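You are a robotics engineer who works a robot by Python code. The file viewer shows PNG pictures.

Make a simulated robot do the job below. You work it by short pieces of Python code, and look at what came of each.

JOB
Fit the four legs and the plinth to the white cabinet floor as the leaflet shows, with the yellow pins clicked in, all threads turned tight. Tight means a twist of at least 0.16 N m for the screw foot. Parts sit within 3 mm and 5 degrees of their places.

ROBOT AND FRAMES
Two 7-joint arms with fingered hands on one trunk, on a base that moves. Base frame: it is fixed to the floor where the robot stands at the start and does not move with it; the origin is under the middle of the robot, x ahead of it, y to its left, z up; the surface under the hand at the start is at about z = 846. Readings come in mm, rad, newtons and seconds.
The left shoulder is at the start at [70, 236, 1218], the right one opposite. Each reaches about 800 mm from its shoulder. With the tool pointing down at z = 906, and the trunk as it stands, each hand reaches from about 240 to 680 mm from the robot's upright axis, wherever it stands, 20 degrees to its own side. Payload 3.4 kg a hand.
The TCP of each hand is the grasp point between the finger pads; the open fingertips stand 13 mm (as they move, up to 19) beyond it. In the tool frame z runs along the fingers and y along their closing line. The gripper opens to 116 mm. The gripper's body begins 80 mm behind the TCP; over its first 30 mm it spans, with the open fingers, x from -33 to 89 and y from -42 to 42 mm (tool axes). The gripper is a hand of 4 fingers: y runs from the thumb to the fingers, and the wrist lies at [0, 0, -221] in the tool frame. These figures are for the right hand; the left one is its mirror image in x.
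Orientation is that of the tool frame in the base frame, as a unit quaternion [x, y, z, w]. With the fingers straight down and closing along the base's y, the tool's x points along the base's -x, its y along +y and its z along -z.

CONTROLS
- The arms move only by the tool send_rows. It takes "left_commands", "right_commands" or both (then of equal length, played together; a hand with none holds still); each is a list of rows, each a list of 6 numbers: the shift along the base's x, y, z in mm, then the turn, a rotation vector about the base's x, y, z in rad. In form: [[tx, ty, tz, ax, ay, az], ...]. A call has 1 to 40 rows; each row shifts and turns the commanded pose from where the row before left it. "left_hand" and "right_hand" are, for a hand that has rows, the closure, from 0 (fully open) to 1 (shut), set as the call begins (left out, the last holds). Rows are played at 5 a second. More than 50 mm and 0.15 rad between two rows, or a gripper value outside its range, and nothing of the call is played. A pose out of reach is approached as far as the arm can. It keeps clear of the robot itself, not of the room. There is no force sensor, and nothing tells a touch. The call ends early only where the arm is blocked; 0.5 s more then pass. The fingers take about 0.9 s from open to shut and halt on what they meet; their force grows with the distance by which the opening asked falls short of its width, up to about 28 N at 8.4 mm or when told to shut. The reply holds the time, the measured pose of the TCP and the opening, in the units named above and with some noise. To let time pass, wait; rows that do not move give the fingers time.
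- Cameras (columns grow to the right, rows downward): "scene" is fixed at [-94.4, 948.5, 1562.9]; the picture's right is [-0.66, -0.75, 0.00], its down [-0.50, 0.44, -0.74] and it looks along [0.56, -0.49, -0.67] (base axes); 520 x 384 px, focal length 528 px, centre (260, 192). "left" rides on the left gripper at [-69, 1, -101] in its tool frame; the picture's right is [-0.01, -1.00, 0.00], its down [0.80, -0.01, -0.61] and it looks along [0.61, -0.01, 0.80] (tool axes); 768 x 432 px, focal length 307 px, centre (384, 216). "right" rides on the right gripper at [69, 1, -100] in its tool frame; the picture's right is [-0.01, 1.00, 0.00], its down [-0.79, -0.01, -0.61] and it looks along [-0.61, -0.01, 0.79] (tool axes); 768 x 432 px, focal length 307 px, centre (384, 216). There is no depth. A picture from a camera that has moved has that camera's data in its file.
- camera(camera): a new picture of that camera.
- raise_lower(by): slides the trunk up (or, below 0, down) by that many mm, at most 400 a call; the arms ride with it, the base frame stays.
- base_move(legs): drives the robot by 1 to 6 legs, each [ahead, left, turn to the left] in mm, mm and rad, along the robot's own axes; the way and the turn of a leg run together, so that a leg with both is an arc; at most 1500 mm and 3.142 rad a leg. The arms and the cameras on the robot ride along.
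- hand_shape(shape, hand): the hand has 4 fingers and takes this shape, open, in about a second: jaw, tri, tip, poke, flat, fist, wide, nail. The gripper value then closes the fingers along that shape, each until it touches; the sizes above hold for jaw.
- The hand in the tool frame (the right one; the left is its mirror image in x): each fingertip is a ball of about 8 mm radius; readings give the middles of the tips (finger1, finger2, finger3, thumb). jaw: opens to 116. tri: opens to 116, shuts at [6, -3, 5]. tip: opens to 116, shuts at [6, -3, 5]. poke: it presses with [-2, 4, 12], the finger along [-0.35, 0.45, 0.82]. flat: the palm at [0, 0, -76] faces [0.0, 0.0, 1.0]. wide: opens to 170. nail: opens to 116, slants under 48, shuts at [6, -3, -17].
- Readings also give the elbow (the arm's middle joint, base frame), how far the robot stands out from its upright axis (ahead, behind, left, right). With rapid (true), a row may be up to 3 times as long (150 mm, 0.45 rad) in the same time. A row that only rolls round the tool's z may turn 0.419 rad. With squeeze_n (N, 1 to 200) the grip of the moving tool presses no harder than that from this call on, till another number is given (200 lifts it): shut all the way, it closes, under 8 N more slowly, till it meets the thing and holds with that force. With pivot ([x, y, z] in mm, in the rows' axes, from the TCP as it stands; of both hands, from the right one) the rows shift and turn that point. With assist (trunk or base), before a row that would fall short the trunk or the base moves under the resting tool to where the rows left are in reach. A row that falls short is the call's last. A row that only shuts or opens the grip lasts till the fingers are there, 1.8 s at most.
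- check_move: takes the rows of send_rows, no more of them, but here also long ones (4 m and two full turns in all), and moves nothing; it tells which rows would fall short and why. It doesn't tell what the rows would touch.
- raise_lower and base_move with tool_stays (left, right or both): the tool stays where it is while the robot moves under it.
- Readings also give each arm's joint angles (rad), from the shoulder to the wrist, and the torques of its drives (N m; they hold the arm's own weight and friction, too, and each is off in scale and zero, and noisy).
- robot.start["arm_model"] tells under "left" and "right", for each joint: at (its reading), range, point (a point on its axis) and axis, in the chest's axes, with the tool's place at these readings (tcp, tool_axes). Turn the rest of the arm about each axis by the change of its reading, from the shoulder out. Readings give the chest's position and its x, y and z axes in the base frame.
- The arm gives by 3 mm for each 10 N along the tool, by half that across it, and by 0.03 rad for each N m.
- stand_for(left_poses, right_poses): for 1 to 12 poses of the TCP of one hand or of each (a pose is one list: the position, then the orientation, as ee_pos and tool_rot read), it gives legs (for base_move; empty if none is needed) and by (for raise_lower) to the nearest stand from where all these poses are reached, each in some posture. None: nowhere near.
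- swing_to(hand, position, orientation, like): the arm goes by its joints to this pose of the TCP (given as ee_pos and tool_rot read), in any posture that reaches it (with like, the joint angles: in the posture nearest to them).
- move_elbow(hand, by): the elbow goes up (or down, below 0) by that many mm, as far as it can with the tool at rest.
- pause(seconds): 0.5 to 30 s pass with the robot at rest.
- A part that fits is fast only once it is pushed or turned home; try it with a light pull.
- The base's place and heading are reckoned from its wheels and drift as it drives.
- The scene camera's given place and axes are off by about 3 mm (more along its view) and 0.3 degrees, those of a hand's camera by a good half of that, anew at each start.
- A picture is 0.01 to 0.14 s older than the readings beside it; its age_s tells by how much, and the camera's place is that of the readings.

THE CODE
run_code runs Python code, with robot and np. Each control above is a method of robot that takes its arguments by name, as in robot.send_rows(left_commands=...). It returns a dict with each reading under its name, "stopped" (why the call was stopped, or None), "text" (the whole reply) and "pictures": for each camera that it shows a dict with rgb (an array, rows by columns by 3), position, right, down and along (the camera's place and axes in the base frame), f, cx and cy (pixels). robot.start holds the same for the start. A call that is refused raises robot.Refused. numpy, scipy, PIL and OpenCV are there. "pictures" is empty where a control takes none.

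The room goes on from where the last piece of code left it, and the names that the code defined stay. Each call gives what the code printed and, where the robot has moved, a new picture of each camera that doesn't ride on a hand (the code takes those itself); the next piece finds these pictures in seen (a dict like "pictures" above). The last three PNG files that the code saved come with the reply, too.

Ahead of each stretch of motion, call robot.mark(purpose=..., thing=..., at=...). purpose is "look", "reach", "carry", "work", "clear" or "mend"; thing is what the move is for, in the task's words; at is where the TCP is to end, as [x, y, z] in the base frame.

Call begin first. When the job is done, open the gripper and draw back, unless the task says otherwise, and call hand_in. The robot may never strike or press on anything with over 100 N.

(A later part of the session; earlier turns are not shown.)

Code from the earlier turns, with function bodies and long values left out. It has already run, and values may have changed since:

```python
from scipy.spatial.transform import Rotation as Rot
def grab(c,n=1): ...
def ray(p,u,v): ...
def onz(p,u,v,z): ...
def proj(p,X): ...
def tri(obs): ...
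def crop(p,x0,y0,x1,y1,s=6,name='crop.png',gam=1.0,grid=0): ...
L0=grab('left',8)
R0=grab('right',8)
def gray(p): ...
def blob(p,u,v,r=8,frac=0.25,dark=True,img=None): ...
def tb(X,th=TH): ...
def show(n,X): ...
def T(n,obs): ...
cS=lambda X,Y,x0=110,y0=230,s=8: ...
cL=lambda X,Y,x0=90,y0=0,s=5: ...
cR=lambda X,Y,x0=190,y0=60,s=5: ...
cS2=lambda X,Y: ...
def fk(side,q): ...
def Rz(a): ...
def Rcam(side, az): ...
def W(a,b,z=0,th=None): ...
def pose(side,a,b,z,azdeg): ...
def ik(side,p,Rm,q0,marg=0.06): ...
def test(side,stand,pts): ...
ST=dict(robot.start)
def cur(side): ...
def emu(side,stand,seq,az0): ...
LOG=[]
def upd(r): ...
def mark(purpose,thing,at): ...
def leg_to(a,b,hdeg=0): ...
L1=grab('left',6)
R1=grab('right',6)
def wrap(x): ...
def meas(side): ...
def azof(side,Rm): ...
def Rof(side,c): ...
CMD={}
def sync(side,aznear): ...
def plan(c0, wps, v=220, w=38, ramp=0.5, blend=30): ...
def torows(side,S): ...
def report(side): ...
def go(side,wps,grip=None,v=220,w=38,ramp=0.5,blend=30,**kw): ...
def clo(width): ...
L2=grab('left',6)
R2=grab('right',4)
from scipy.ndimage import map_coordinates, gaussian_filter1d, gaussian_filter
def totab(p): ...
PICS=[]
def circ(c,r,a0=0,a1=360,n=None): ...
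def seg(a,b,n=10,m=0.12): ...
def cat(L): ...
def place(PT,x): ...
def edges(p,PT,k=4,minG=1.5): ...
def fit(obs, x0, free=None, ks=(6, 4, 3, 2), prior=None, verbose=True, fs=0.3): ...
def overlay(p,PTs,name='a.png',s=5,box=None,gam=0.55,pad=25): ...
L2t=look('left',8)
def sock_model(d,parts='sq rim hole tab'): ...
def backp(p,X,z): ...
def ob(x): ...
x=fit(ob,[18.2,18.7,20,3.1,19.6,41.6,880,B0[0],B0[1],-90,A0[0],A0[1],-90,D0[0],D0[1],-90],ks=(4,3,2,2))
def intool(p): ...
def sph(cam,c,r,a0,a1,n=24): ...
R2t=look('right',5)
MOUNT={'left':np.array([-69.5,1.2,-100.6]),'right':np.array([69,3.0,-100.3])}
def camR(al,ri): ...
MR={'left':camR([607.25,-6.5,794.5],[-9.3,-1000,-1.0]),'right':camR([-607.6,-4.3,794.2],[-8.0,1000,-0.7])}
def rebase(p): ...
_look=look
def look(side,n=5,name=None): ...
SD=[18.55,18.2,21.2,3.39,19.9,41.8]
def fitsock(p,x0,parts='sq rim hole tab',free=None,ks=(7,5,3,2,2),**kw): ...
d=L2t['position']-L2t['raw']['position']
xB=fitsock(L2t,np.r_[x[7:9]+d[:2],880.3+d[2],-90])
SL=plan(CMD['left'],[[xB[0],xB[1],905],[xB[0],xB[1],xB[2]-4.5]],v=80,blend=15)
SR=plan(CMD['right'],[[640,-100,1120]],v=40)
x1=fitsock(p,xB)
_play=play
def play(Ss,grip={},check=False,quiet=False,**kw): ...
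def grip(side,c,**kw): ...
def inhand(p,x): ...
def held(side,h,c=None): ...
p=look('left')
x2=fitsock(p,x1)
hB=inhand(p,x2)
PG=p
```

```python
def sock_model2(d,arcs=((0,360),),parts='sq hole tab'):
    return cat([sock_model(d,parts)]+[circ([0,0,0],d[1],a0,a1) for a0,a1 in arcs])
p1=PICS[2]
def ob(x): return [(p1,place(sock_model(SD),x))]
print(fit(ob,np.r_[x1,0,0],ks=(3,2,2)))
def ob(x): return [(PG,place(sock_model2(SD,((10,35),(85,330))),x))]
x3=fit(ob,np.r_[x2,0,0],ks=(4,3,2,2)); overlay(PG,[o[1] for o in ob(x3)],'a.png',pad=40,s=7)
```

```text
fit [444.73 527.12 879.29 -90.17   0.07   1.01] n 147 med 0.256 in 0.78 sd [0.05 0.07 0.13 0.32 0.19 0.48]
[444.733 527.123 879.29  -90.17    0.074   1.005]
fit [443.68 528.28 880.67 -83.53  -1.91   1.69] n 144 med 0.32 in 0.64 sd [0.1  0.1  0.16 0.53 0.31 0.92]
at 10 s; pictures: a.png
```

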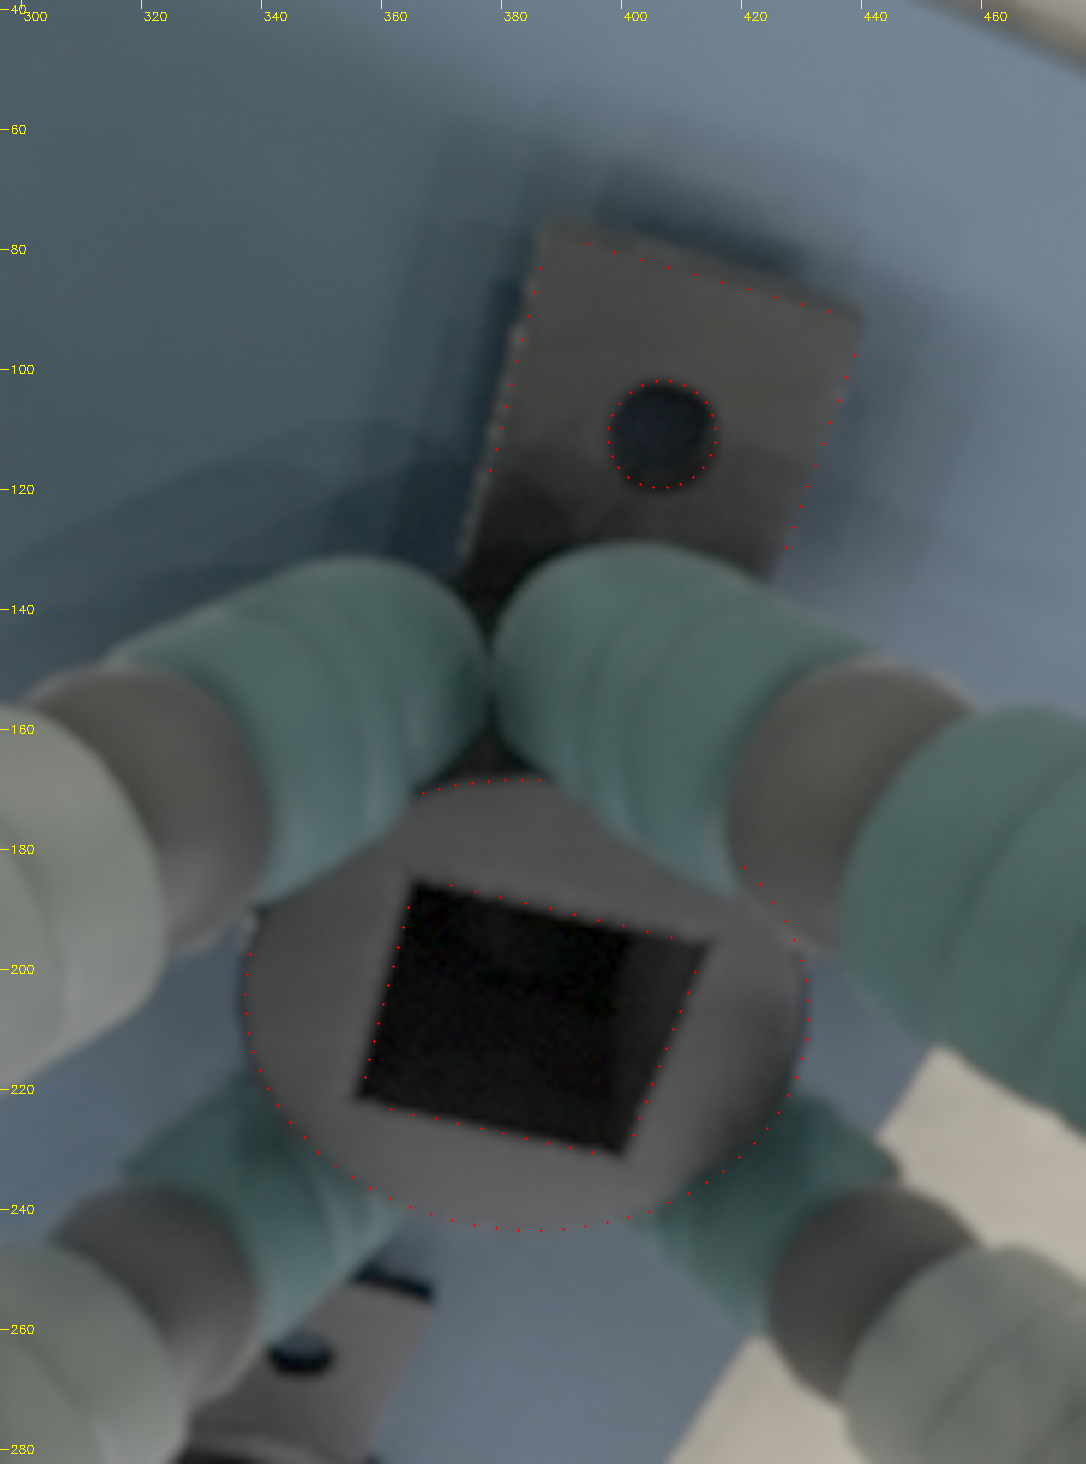

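```python
mark('mend','leg socket',W(*CMD['left'][:3]))
grip('left',clo(34))
p=look('left'); x1b=fitsock(p,x2)
grip('left',1.0,squeeze_n=10)
PG=look('left'); print(ST['left_fingertips'])
def ob(x): return [(PG,place(sock_model2(SD,((-20,50),(85,300))),x))]
x2=fit(ob,x1b,ks=(6,4,3,2,2)); x3=fit(ob,np.r_[x2,0,0],ks=(3,2,2)); overlay(PG,[o[1] for o in ob(x2)],'a.png',pad=40,s=7)
hB=inhand(PG,x2);print(hB)
```

```text
left cmd [443.94 527.03 876.44 -70.     0.     0.  ] meas-cmd [-4.5 -3.   0.3] rot [ 0.01 -0.16 -0.05] grip 34.1 t 11.2
   q [0.469, 1.824, -1.016, 2.162, -1.681, 1.002, -2.342] tau [4.32, 7.81, 4.33, -0.06, 0.06, -0.03, 0.0]
pic 4 left off [-3.9 -2.8  0.4] rot [-0.03 -0.17 -0.03]
fit [443.95 527.48 879.27 -84.73] n 148 med 0.294 in 0.81 sd [0.06 0.07 0.14 0.14]
left cmd [443.94 527.03 876.44 -70.     0.     0.  ] meas-cmd [-4.5 -3.   0.2] rot [ 0.01 -0.16 -0.05] grip 15.3 t 12.7
   q [0.469, 1.824, -1.016, 2.162, -1.681, 1.002, -2.342] tau [4.52, 7.69, 4.52, -0.3, 0.1, 0.04, -0.03]
pic 5 left off [-3.8 -2.7  0.3] rot [-0.03 -0.17 -0.03]
[[-18.8, 15.4, 4.3], [18.5, 14.3, 4.0], [18.8, -15.7, 3.6], [-18.9, -14.7, 3.5]]
fit [444.18 527.35 880.28 -81.49] n 145 med 0.367 in 0.71 sd [0.11 0.1  0.18 0.21]
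fit [444.22 527.39 880.24 -81.22  -0.33   0.41] n 145 med 0.309 in 0.69 sd [0.08 0.09 0.15 0.45 0.27 0.73]
[ -0.219   0.34    3.834 -11.492]
at 13 s; pictures: scene, a.png
```

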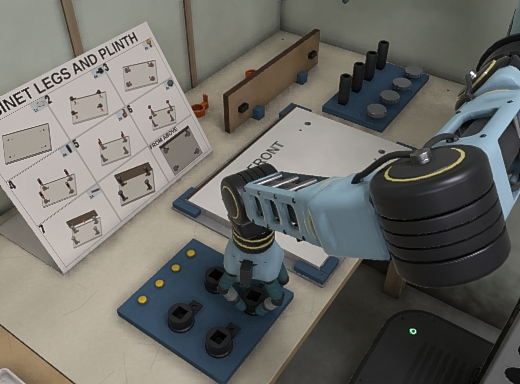

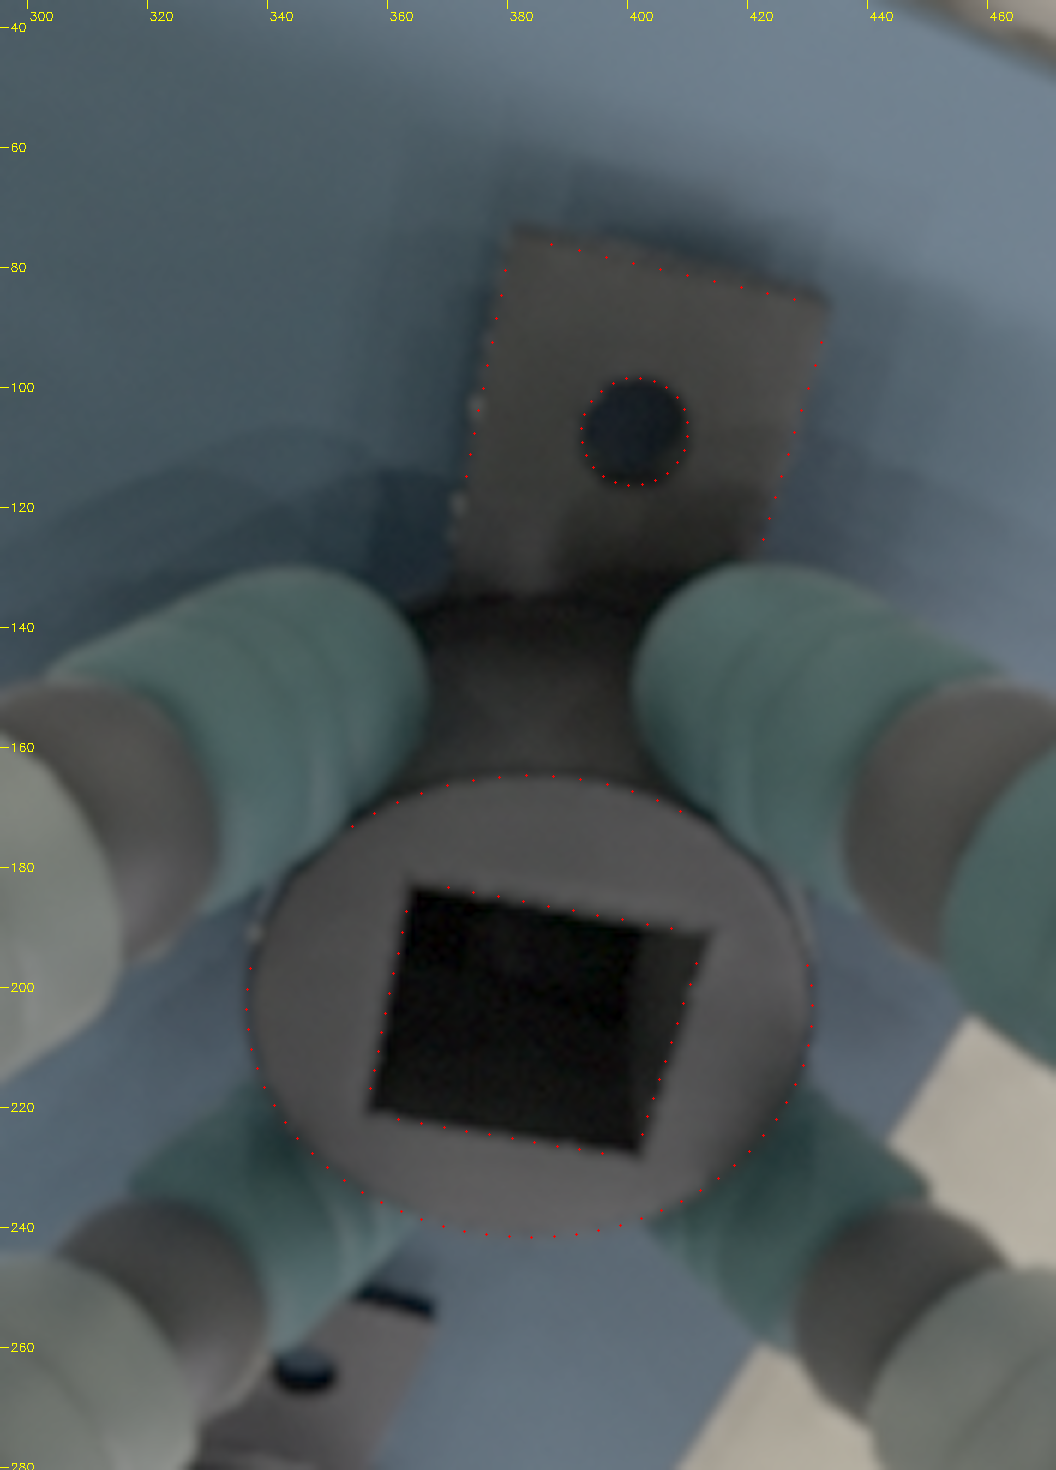

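```python
c=CMD['left']
mark('carry','leg socket',W(443.5,358.5,885))
go('left',[dict(c=[c[0],c[1],c[2]+18],v=50,r=3),dict(c=[c[0],c[1],925],r=22),[424,383,915,-78.5]])
p=look('left',name='a.png'); PV=p
```

```text
left cmd [424.  383.  915.  -78.5   0.    0. ] meas-cmd [ 0.1 -1.  -0.9] rot [-0.33 -0.15  0.08] grip 15.0 t 14.9
   q [0.466, 1.564, -0.824, 2.506, -1.868, 1.361, -1.965] tau [5.29, 5.25, 4.0, 1.49, 0.08, -0.05, 0.06]
pic 6 left off [-0.4 -1.  -1. ] rot [-0.35 -0.17  0.14]
at 15 s; pictures: scene, a.png
```

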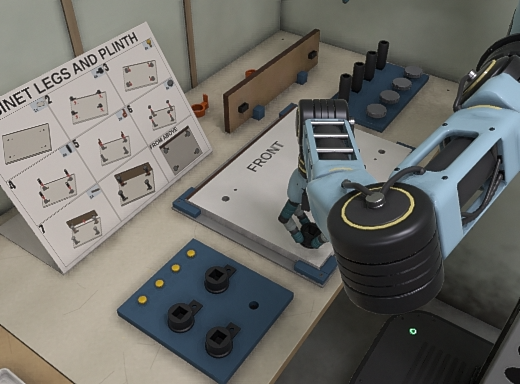

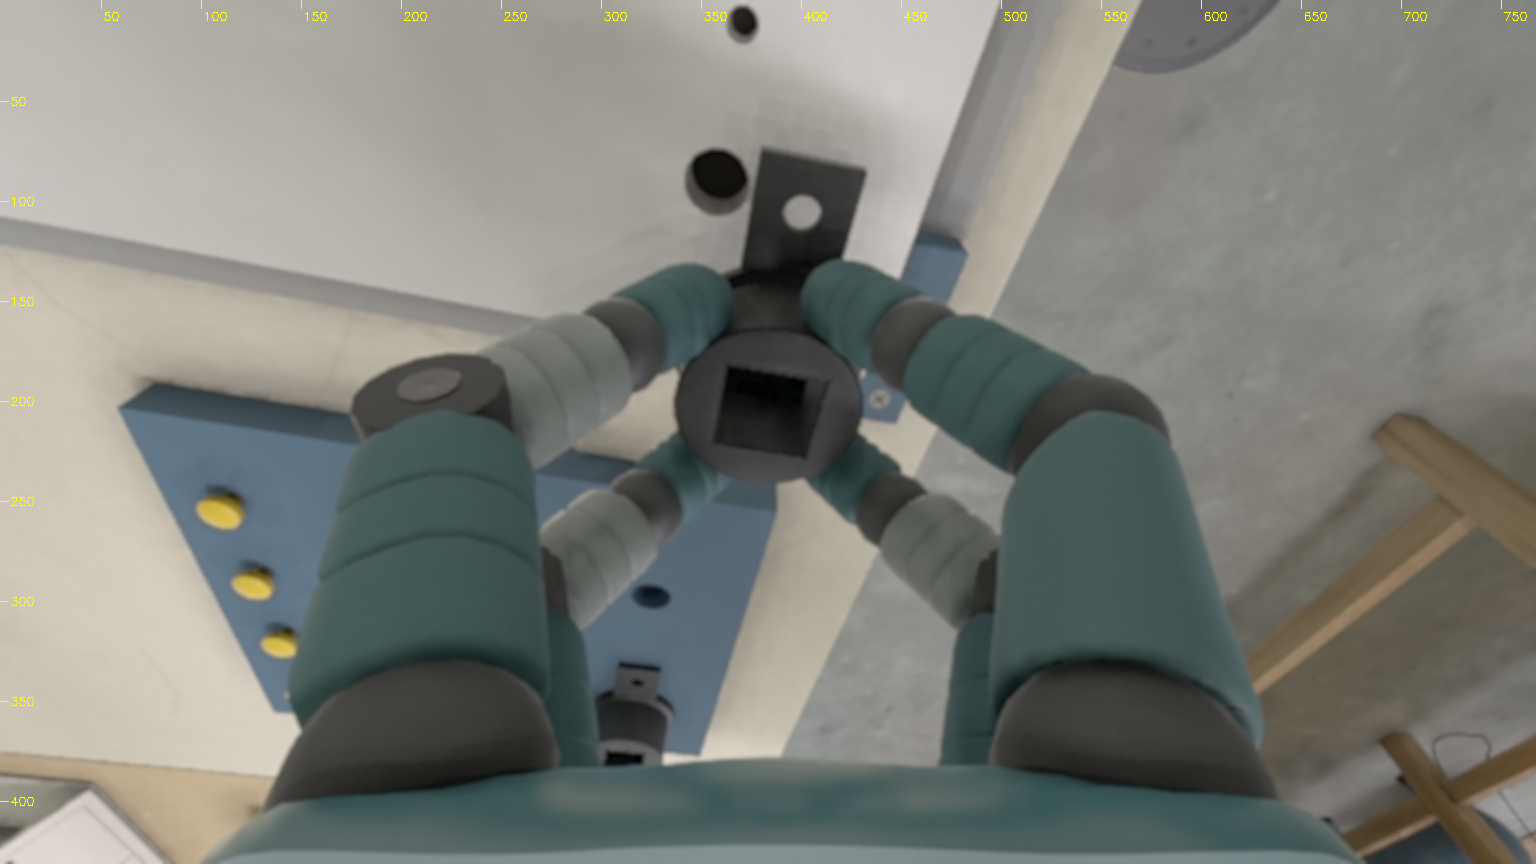

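```python
print(onz(PV,357.5,90,863.5),onz(PV,370.5,11.5,863.5),onz(PV,357.5,107,863.5),onz(PV,100,125,863.5),onz(PV,485,30,863.5))
# hole frame: origin at the big hole's centre on the board top, +x toward the small hole; sg=+1 if the near/front edge lies at -y
def hole_model(d,sg=1,parts='big small e1 e2',e1=(40,170),e2=(-5,50),bigarc=(0,360)):
    R_,r_,o1,o2=d; L=[]
    if 'big' in parts: L.append(circ([0,0,0],R_,*bigarc,n=40))
    if 'small' in parts: L.append(circ([32,0,0],r_,n=20))
    if 'e1' in parts: L.append(seg([-o1,sg*e1[0],0],[-o1,sg*e1[1],0],n=30,m=0))
    if 'e2' in parts: L.append(seg([e2[0],-sg*o2,0],[e2[1],-sg*o2,0],n=20,m=0))
    return cat(L)
h0=onz(PV,357.5,90,863.5)
def ob(x): return [(PV,place(hole_model(x[4:]),x[:4]))]
o1=onz(PV,100,125,863.5)[1]-h0[1]; o2=h0[0]-onz(PV,485,30,863.5)[0]
xh=fit(ob,[h0[0],h0[1],863.5,-90,7.8,3.4,o1,o2],ks=(3,2,2,1.5))
def obs_(x): return [(PV,place(sock_model2(SD,((-20,50),(85,300))),x))]
xs=fit(obs_,held('left',hB),ks=(4,3,2,2)); xs6=fit(obs_,np.r_[xs,0,0],ks=(3,2,2))
print(inhand(PV,xs))
overlay(PV,[ob(xh)[0][1],obs_(xs)[0][1]],'a.png',box=[300,0,510,250],s=6,gam=0.7)
```

```text
[442.566 357.815 863.5  ] [442.316 325.897 863.5  ] [441.279 365.714 863.5  ] [567.963 402.336 863.5  ] [393.275 322.066 863.5  ]
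fit [442.22 358.02 864.53 -90.12   7.56   3.2   44.87  50.16] n 105 med 0.074 in 0.99 sd [0.01 0.02 0.1  0.02 0.01 0.01 0.05 0.04]
fit [424.58 382.24 920.12 -89.28] n 146 med 0.458 in 0.69 sd [0.1  0.13 0.26 0.22]
fit [424.42 382.51 919.95 -89.38  -1.3   -0.84] n 146 med 0.32 in 0.8 sd [0.08 0.09 0.14 0.41 0.27 0.64]
[  0.857   0.416   5.122 -10.782]
at 15 s; pictures: a.png
```

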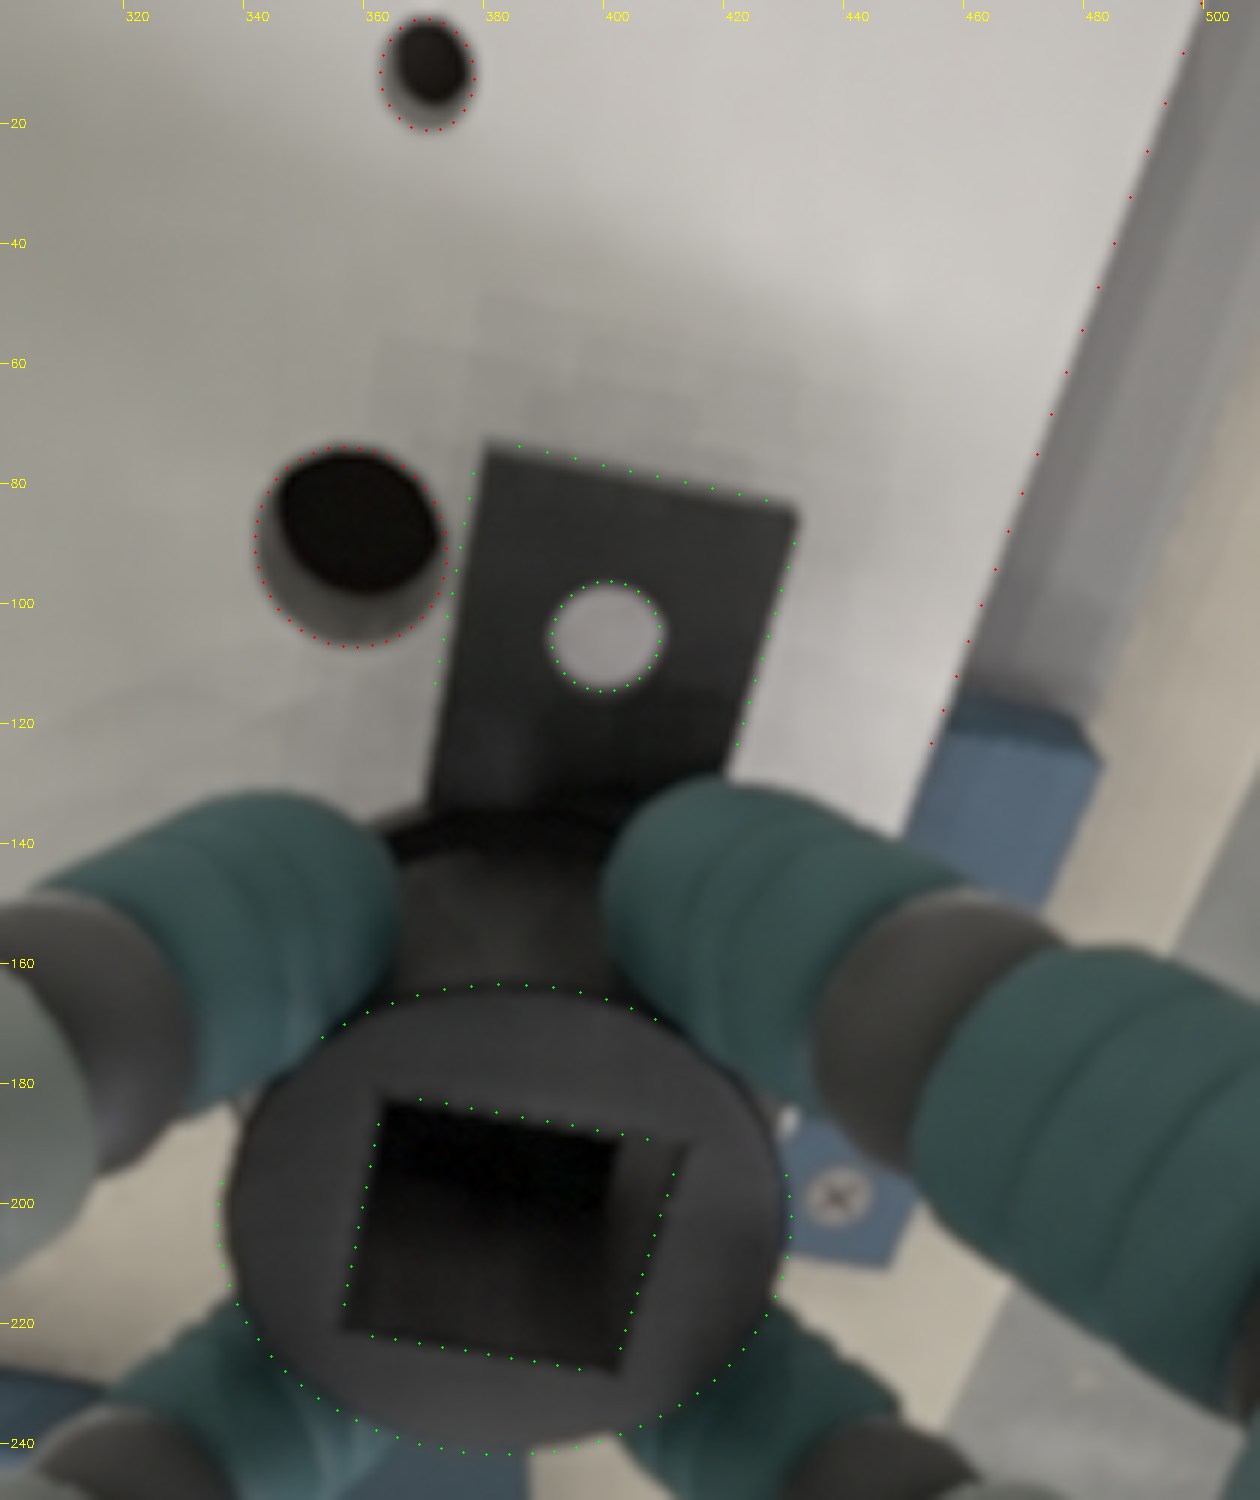

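```python
GAM=2.2
def edges(p,PT,k=4,minG=1.2):
    key='lin%.2f'%GAM
    if key not in p: p[key]=(p['f32']/255)**GAM
    I=p[key]
    uv=proj(p,PT[0]); t=proj(p,PT[0]+0.1*PT[1])-uv; t/=np.linalg.norm(t,axis=1)[:,None]+1e-12
    nrm=np.stack([t[:,1],-t[:,0]],1); s=np.arange(-k-2,k+2.01,0.25)
    prof=np.zeros((3,len(uv),len(s)))
    for o in (-1,0,1):
        xy=uv[:,None,:]+nrm[:,None,:]*s[None,:,None]+o*t[:,None,:]*0.7
        for c in range(3): prof[c]+=map_coordinates(I[:,:,c],[xy[...,1],xy[...,0]],order=1,mode='nearest')/3
    g=np.sqrt((gaussian_filter1d(prof,2.5,axis=2,order=1)**2).mean(0))*4
    gs=g*255/GAM*np.maximum(prof.mean(0),1e-3)**(1/GAM-1)
    gg=gs*np.exp(-0.5*(s/(k*1.0))**2); gg[:,:8]=0;gg[:,-8:]=0
    ismax=np.zeros_like(g,bool); ismax[:,1:-1]=(g[:,1:-1]>=g[:,:-2])&(g[:,1:-1]>g[:,2:])
    i=(gg*ismax).argmax(1); ar=np.arange(len(uv)); ok=(gg*ismax).max(1)>0; i=np.clip(i,1,len(s)-2)
    y0,y1,y2=g[ar,i-1],g[ar,i],g[ar,i+1]
    off=s[i]+0.25*np.clip(0.5*(y0-y2)/(y0-2*y1+y2-1e-12),-1,1)
    H,Wd=I.shape[:2]
    ok&=(gs[ar,i]>minG)&(uv[:,0]>3)&(uv[:,0]<Wd-4)&(uv[:,1]>3)&(uv[:,1]<H-4)
    return uv+nrm*off[:,None],nrm,ok
def sockm(d,arcs=((0,360),),parts='sq hole tab'):
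    sx,sy,r1,h,rh,tw,tl=d; L=[]; a,b=sx/2,sy/2
    if 'sq' in parts: L+=[seg([a,b,0],[-a,b,0]),seg([-a,b,0],[-a,-b,0]),seg([-a,-b,0],[a,-b,0]),seg([a,-b,0],[a,b,0])]
    if 'hole' in parts: L+=[circ([32,0,-h],rh,n=24)]
    if 'tab' in parts: L+=[seg([27,tw/2,-h],[tl,tw/2,-h]),seg([27,-tw/2,-h],[tl,-tw/2,-h])]
    if 'end' in parts: L+=[seg([tl,tw/2,-h],[tl,-tw/2,-h])]
    return cat(L+[circ([0,0,0],r1,a0,a1) for a0,a1 in arcs])
HA=((-20,45),(85,300))
for GAM in (1.0,1.6,2.2):
    def ob(x):
        d=np.r_[x[:6],41.8]
        return [(L2t,place(sockm(d),x[6:10])),(L2t,place(sockm(d),[x[10],x[11],x[8],x[12]])),(PICS[2],place(sockm(d),x[13:17])),(PICS[4],place(sockm(d),x[17:21])),(PG,place(sockm(d,HA),x[21:27])),(PV,place(sockm(d,HA),x[27:33]))]
    x0=np.r_[18.55,18.55,18.2,21.2,3.39,19.9,xB,519.3,527,-89.8,x1,x1b,x3,xs6]
    X=fit(ob,x0,ks=(3,2,2),verbose=False)
    rr=[np.median(np.abs((((proj(p,PT[0])-e)*n).sum(1))[ok])) for p,PT in ob(X) for e,n,ok in [edges(p,PT,2)]]
    print('GAM',GAM,X[:6],np.round(rr,2)); print(X[6:13],'\n',X[13:17],X[17:21],'\n',X[21:27],X[27:33])
    def obh(x): return [(PV,place(hole_model(x[4:]),x[:4]))]
    fit(obh,xh,ks=(2,2,1.5))
```

```text
Traceback (most recent call last):
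  File "code25", line 36, in <module>
    X=fit(ob,x0,ks=(3,2,2),verbose=False)
  File "code15", line 56, in fit
    s=least_squares(res,x[free],loss='cauchy',f_scale=max(fs,k*0.15)); x[free]=s.x
  File "code15", line 53, in res
    r=[(((proj(p,PT[0])-e)*n).sum(1))[ok] for (p,PT),(e,n,ok) in zip(obs(xx),E)]
          ~~~~~~~~~~~~~^~
ValueError: operands could not be broadcast together with shapes (155,2) (156,2)
at 15 s; pictures: none, as the robot has not moved
```

```python
def circ(c,r,a0=0,a1=360,n=None):
    n=n or max(6,int(abs(a1-a0)/6))
    t=np.radians(a0+(a1-a0)*(np.arange(n)+.5)/n)
    return np.asarray(c,float)+r*np.stack([np.cos(t),np.sin(t),0*t],1),np.stack([-np.sin(t),np.cos(t),0*t],1)
for GAM in (1.0,1.6,2.2):
    X=fit(ob,x0,ks=(3,2,2),verbose=False)
    rr=[np.median(np.abs((((proj(p,PT[0])-e)*n).sum(1))[ok])) for p,PT in ob(X) for e,n,ok in [edges(p,PT,2)]]
    print('GAM',GAM,X[:6],np.round(rr,2)); print(X[6:13],'\n',X[13:17],X[17:21],'\n',X[21:27],X[27:33])
    def obh(x): return [(PV,place(hole_model(x[4:]),x[:4]))]
    fit(obh,xh,ks=(2,2,1.5))
```

```text
GAM 1.0 [18.576 19.016 18.181 20.623  3.457 19.619] [0.28 0.19 0.25 0.18 0.21 0.21]
[443.769 527.154 880.008 -90.122 519.171 526.876 -90.273] 
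 [444.579 527.049 879.425 -90.331] [443.765 527.437 879.261 -84.348] 
 [444.064 527.253 880.375 -80.758  -0.487   0.399] [424.352 382.666 919.728 -89.578  -0.799  -0.971]
fit [442.22 358.02 864.53 -90.12   7.56   3.2   44.87  50.16] n 105 med 0.074 in 0.99 sd [0.01 0.02 0.1  0.02 0.01 0.01 0.05 0.04]
GAM 1.6 [18.92  19.246 18.109 20.061  3.524 19.585] [0.31 0.18 0.27 0.2  0.23 0.13]
[443.901 526.902 880.717 -90.103 518.939 526.581 -90.431] 
 [444.683 526.821 879.816 -90.127] [443.877 527.181 879.659 -84.273] 
 [444.164 527.015 880.758 -80.644  -0.629   0.431] [424.364 382.711 919.678 -89.311  -0.722  -0.531]
fit [442.21 357.97 864.5  -90.13   7.71   3.33  44.9   50.09] n 104 med 0.068 in 0.98 sd [0.01 0.02 0.09 0.02 0.01 0.01 0.05 0.03]
GAM 2.2 [19.176 19.402 18.057 19.728  3.584 19.584] [0.32 0.22 0.3  0.27 0.24 0.17]
[444.017 526.703 881.443 -90.093 518.704 526.293 -90.463] 
 [444.742 526.697 880.061 -90.042] [443.946 527.009 879.933 -84.217] 
 [444.224 526.866 881.008 -80.678  -0.688   0.238] [424.365 382.759 919.65  -89.047  -0.744  -0.14 ]
fit [442.2  357.93 864.56 -90.13   7.81   3.41  44.87  50.  ] n 104 med 0.06 in 0.98 sd [0.01 0.02 0.08 0.01 0.01 0.01 0.04 0.03]
at 15 s; pictures: none, as the robot has not moved
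```

```python
GAM=2.2
SD=[19.25,19.35,18.05,19.85,3.55,19.6,41.8]; HD=[7.8,3.4,44.9,50.0]
def R6(x):
    Rm=Rz(np.radians(x[3]))
    return Rot.from_rotvec(np.radians([x[4],x[5],0])).as_matrix()@Rm if len(x)>4 else Rm
def cmd_for(side,xpart,xdes,c=None):
    c=CMD[side] if c is None else c
    D=R6(xdes)@R6(xpart).T; Rn=D@Rof(side,c); pn=np.array(xdes[:3])-D@(np.array(xpart[:3])-c[:3])
    az0=c[3]+xdes[3]-xpart[3]; az=az0+np.degrees(wrap(np.radians(azof(side,Rn)-az0)))
    t=np.degrees(Rot.from_matrix(Rn@Rcam(side,np.radians(az)).T).as_rotvec())
    return np.r_[pn,az,t[0],t[1]]
def carried(side,xpart,c0,c1):
    D=Rof(side,c1)@Rof(side,c0).T; Rn=D@R6(xpart); pn=c1[:3]+D@(np.array(xpart[:3])-c0[:3])
    y0=xpart[3]+c1[3]-c0[3]; y=y0+np.degrees(wrap(np.arctan2(Rn[1,0],Rn[0,0])-np.radians(y0)))
    t=np.degrees(Rot.from_matrix(Rn@Rz(-np.radians(y))).as_rotvec())
    return np.r_[pn,y,t[0],t[1]]
def fitheld(p,x0,arcs=HA,tw=1.0,ks=(5,3,2,2),parts='sq hole tab'):
    x0=np.r_[x0,0,0][:6]; t0=x0[4:6].copy()
    return fit(lambda x:[(p,place(sockm(SD,arcs,parts),x))],x0,ks=ks,prior=lambda x:tw*0.3*(x[4:6]-t0))
xs=fitheld(PV,X[27:33]); xh=fit(lambda x:[(PV,place(hole_model(HD),x))],xh[:4],ks=(2,1.5))
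cn=cmd_for('left',xs,[xh[0],xh[1],xh[2]+41,xh[3],-0.2,0]); print(cn)
c0=CMD['left'].copy()
go('left',[dict(c=np.r_[cn[:2],cn[2]+5,cn[3:]],r=8),cn],v=60)
p=look('left'); xs2=fitheld(p,carried('left',xs,c0,CMD['left']))
def obh(x): return [(p,place(hole_model(HD,parts='small e1 e2',e1=(75,170),e2=(28,62)),x))]
overlay(p,[obh(xh)[0][1],place(sockm(SD,HA),xs2)],'a.png',box=[0,0,600,260],gam=0.7)
```

```text
fit [424.38 382.74 919.68 -89.04  -0.76  -0.07] n 118 med 0.179 in 0.83 sd [0.03 0.07 0.11 0.19 0.16 0.33]
fit [442.21 357.93 864.55 -90.14] n 104 med 0.057 in 0.98 sd [0.01 0.01 0.03 0.01]
[441.832 358.246 900.87  -79.606   0.565   0.058]
left cmd [441.83 358.25 900.87 -79.61   0.56   0.06] meas-cmd [-2.3 -3.   0.4] rot [-0.24 -0.07  0.36] grip 15.0 t 16.8
   q [0.483, 1.346, -0.845, 2.442, -1.972, 1.508, -1.927] tau [5.46, 4.95, 4.13, 1.81, 0.04, -0.08, 0.01]
pic 7 left off [-1.9 -2.3  0.4] rot [-0.26 -0.12  0.3 ]
fit [441.79 357.72 905.87 -90.07  -0.11  -0.86] n 120 med 0.217 in 0.83 sd [0.05 0.1  0.15 0.24 0.21 0.42]
at 17 s; pictures: scene, a.png
```

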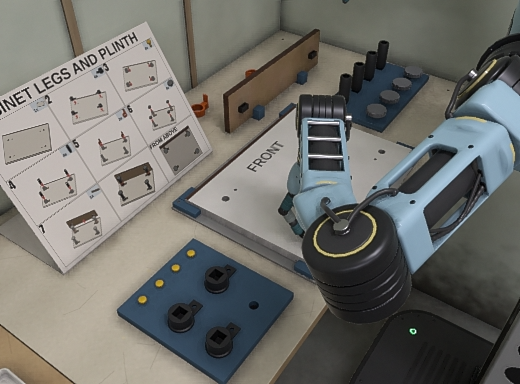

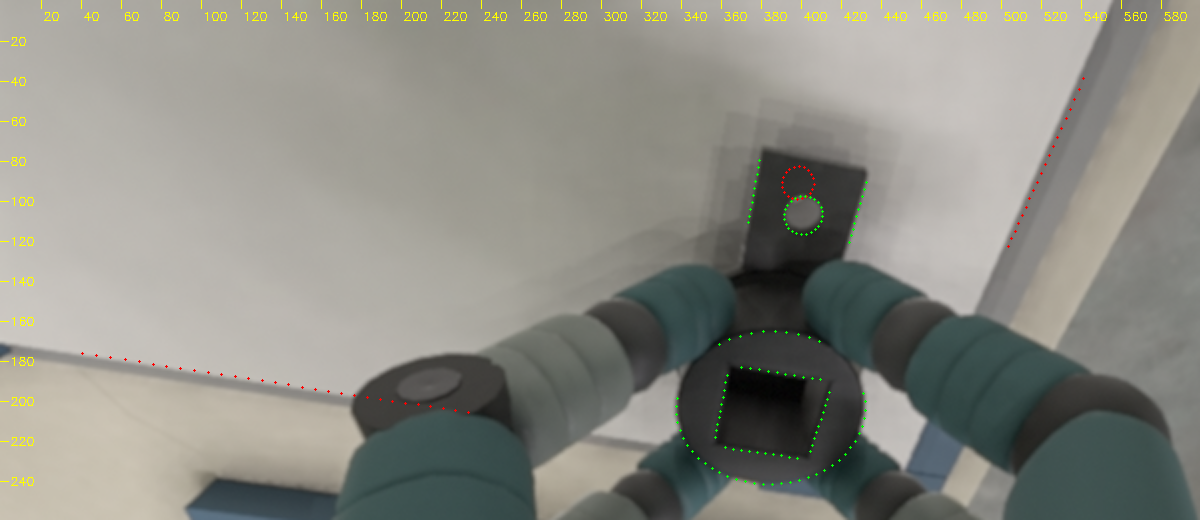

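```python
def tomeas(p,x): x=np.array(x,float); x[:3]+=p['off']; return x
def tocmd(p,x): x=np.array(x,float); x[:3]-=p['off']; return x
HOLE={'BL':tomeas(PV,xh)}
xp=tocmd(p,HOLE['BL']); print(xp)
def obh(x): return [(p,place(hole_model(HD,parts='e1 e2',e1=(105,170),e2=(28,62)),x))]
xh2=fit(obh,xp,free=[0,1,3],ks=(3,2,1.5))
overlay(p,[obh(xh2)[0][1],place(hole_model(HD,parts='small big'),xh2),place(sockm(SD,HA),xs2)],'a.png',box=[350,50,460,150],s=12,gam=0.7)
P7=p
```

```text
[443.771 359.202 863.116 -90.145]
fit [442.82 359.79 863.12 -90.15] n 50 med 0.045 in 0.98 sd [0.02 0.06 0.02]
at 17 s; pictures: a.png
```

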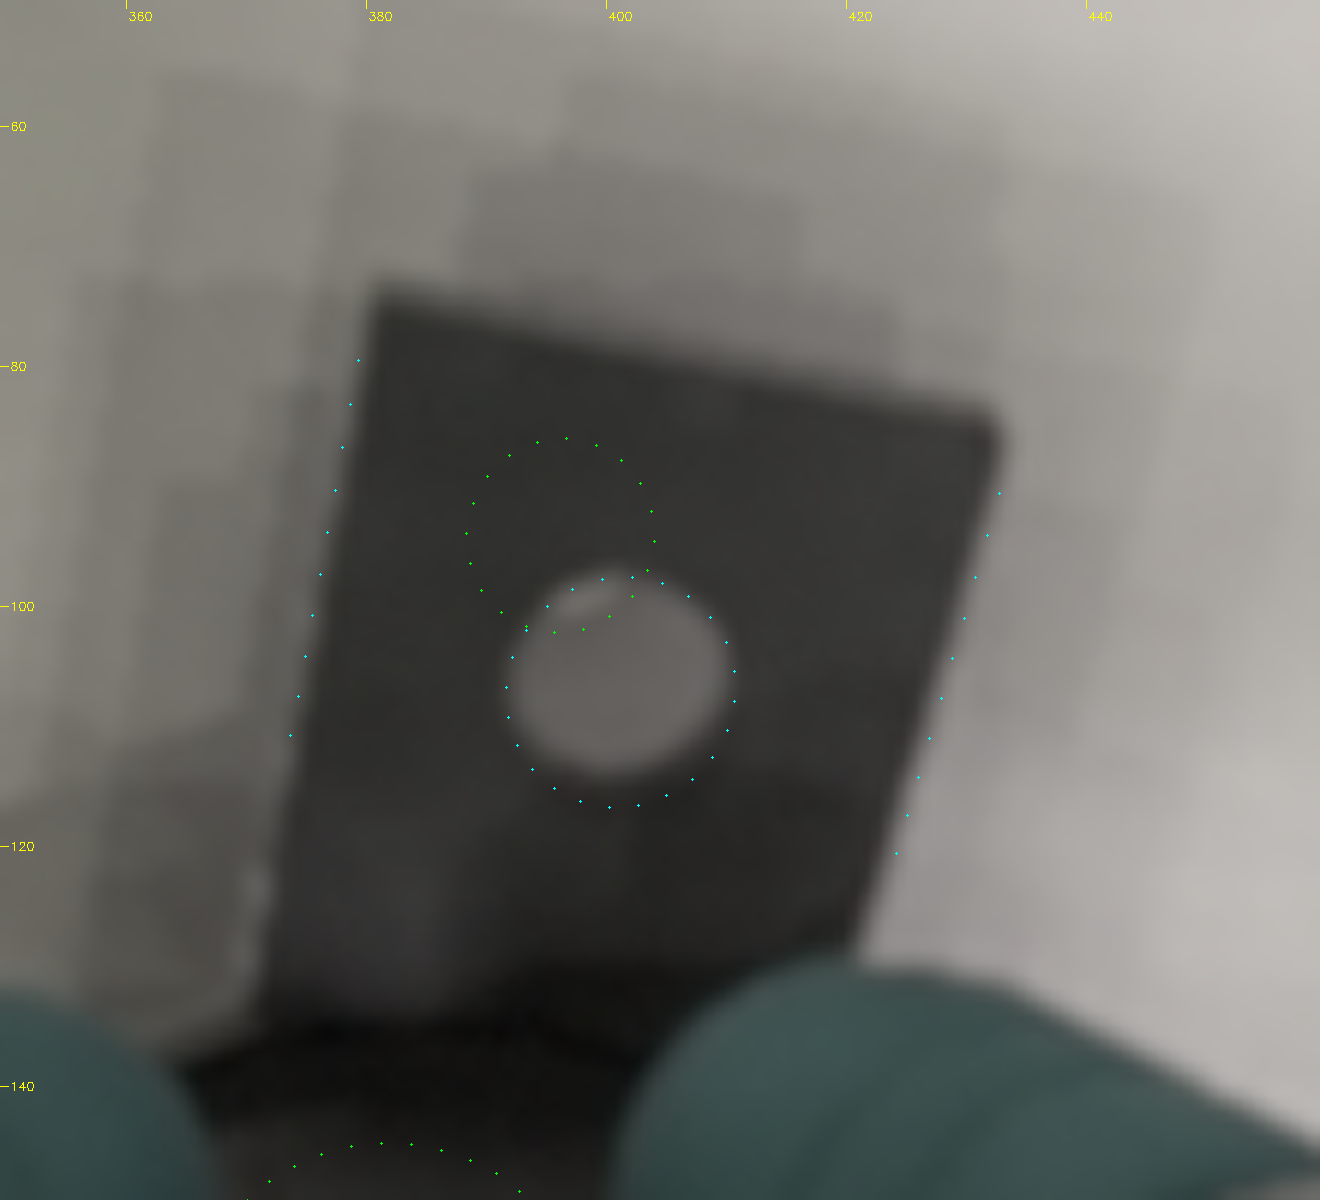

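```python
TT=3.0
def sockh(d,t,arcs=HA,ca=11):
    sx,sy,r1,h,rh,tw,tl=d
    L=[sockm(d,arcs,'sq tab'),circ([32,0,-h],rh,ca-70,ca+70,10),circ([32,0,-h-t],rh,ca+110,ca+250,10),seg([tl,tw/2,-h-t],[tl,-tw/2,-h-t])]
    return cat(L)
def ob(x):
    d=np.r_[SD[:4],x[0],SD[5],x[1]]
    return [(PV,place(sockh(d,x[2]),x[3:9])),(P7,place(sockh(d,x[2]),x[9:15]))]
X=fit(ob,np.r_[3.5,42,3,xs,xs2],ks=(3,2,1.5))
def ob(x):
    d=np.r_[SD[:3],x[15],x[0],SD[5],x[1]]
    return [(L2t,place(sockm(d),x[16:20])),(PICS[2],place(sockm(d),x[20:24])),(PV,place(sockh(d,x[2]),x[3:9])),(P7,place(sockh(d,x[2]),x[9:15]))]
X2=fit(ob,np.r_[X,19.85,444.0,526.7,881.4,-90.1,444.74,526.7,880.06,-90.04],ks=(2,1.5))
overlay(P7,[ob(X2)[3][1]],'a.png',s=8,gam=0.6,pad=15)
```

```text
fit [  3.26  41.74   2.25 424.44 382.37 920.21 -89.15  -1.16  -0.41 441.84 357.48 906.23 -90.3   -0.35  -1.36] n 262 med 0.149 in 0.94 sd [0.04 0.03 0.26 0.02 0.07 0.1  0.14 0.15 0.26 0.03 0.07 0.11 0.16 0.15 0.27]
fit [  3.55  41.67   3.97 424.39 382.68 919.77 -88.94  -0.85   0.07 441.77 357.8  905.75 -89.98  -0.02  -0.73  19.76 444.12 526.53 882.11 -90.11 444.76 526.66
 880.13 -90.06] n 550 med 0.222 in 0.84 sd [0.03 0.05 0.28 0.04 0.09 0.14 0.22 0.19 0.39 0.05 0.1  0.15 0.23 0.21 0.41 0.16 0.06 0.09 0.26 0.12 0.05 0.1  0.16 0.11]
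at 17 s; pictures: a.png
```

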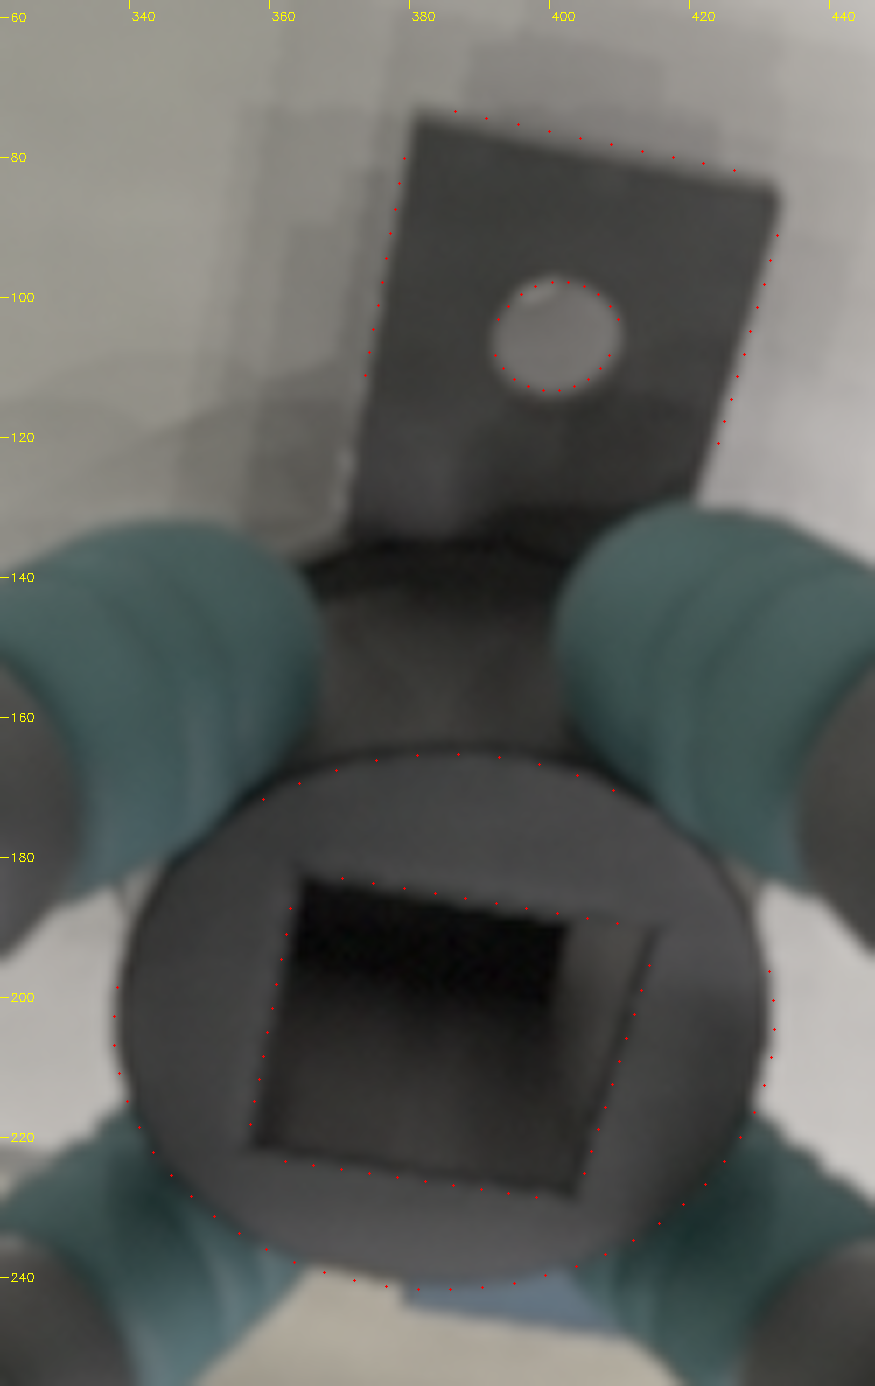

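```python
SD[6]=41.7; TT=3.8
def fitheld(p,x0,arcs=HA,tw=1.0,ks=(5,3,2,1.5),ca=None):
    x0=np.r_[x0,0,0][:6]; t0=x0[4:6].copy()
    if ca is None: ca=np.degrees(wrap(np.radians(p['cmd'][3]-x0[3])))
    return fit(lambda x:[(p,place(sockh(SD,TT,arcs,ca),x))],x0,ks=ks,prior=lambda x:tw*0.5*(x[4:6]-t0))
c0=CMD['left'].copy(); xs=np.r_[441.9,357.7,905.9,-90.1,-0.1,-0.5]
c1=c0+[0.5,1.8,-2,0,0,0]
go('left',[dict(c=c1,r=0.5),c1+[0,0,-11.5,0,0,0]],v=14,ramp=0.3)
p=look('left'); xs2=fitheld(p,carried('left',xs,c0,CMD['left']))
xp=xh2+np.r_[P7['off']-p['off'],0]+[0,0,0.4,0]
def obh(x): return [(p,place(hole_model(HD,parts='e1 e2',e1=(105,160),e2=(28,58)),x))]
xh3=fit(obh,xp,free=[0,1,3],ks=(3,2,1.5))
overlay(p,[place(hole_model(HD,parts='small'),xh3),place(sockh(SD,TT),xs2)],'a.png',s=7,gam=0.6)
```

```text
left cmd [442.33 360.05 887.37 -79.61   0.56   0.06] meas-cmd [-1.8 -2.3  0.4] rot [-0.25 -0.23  0.35] grip 15.4 t 18.9
   q [0.459, 1.339, -0.867, 2.419, -2.012, 1.477, -1.936] tau [5.04, 5.84, 3.78, 1.81, 0.17, 0.3, 0.02]
pic 8 left off [-2.  -2.3  0.4] rot [-0.35 -0.26  0.26]
fit [442.37 359.8  892.2  -90.36  -0.42  -0.79] n 132 med 0.243 in 0.85 sd [0.05 0.09 0.15 0.26 0.2  0.45]
fit [442.81 360.21 863.49 -90.16] n 50 med 0.065 in 1.0 sd [0.03 0.09 0.04]
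at 19 s; pictures: scene, a.png
```

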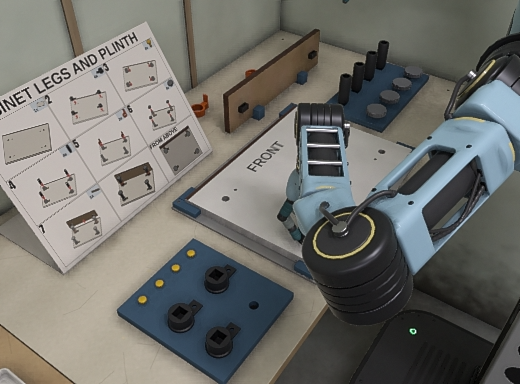

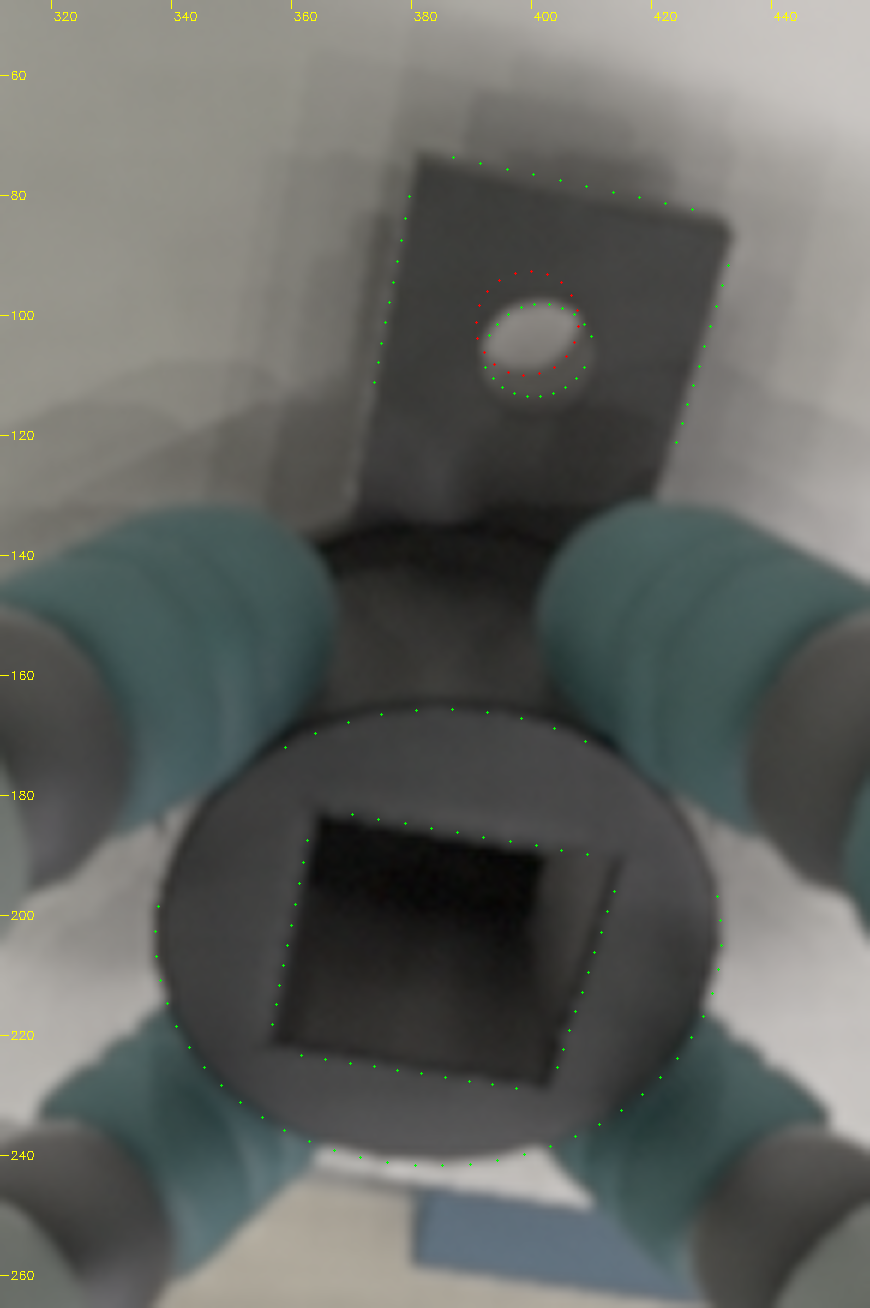

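```python
mark('work','leg socket',W(*(CMD['left'][:3]-[0,0,9])))
c0=CMD['left'].copy(); P8=p
go('left',[c0+[0.1,0.1,-9,0.15,0,0]],v=12,ramp=0.3)
p=look('left'); xs3=fitheld(p,xs2+[0,0,-8,0,0,0])
xp=xh3+np.r_[P8['off']-p['off'],0]
xh4=fit(obh,xp,free=[0,1,3],ks=(3,2,1.5)); print('gap',xs3[2]-xh4[2]-23.65)
overlay(p,[place(hole_model(HD,parts='small'),xh4),place(sockh(SD,TT),xs3)],'a.png',s=7,gam=0.6); P9=p
```

```text
left cmd [442.43 360.15 878.37 -79.46   0.56   0.06] meas-cmd [-4.  -3.   4.4] rot [-0.25 -0.23  0.11] grip 16.2 t 20.8
   q [0.452, 1.332, -0.874, 2.409, -2.026, 1.47, -1.939] tau [2.93, 4.6, 1.4, 0.7, 0.17, 0.09, -0.01]
pic 9 left off [-2.3 -2.7  4.1] rot [-0.28 -0.28  0.13]
fit [442.85 359.78 884.34 -90.58  -0.45  -0.61] n 126 med 0.144 in 0.95 sd [0.02 0.04 0.07 0.12 0.09 0.2 ]
fit [443.64 361.5  859.85 -90.24] n 50 med 0.042 in 1.0 sd [0.02 0.05 0.02]
gap 0.8406742388322996
at 21 s; pictures: scene, a.png
```

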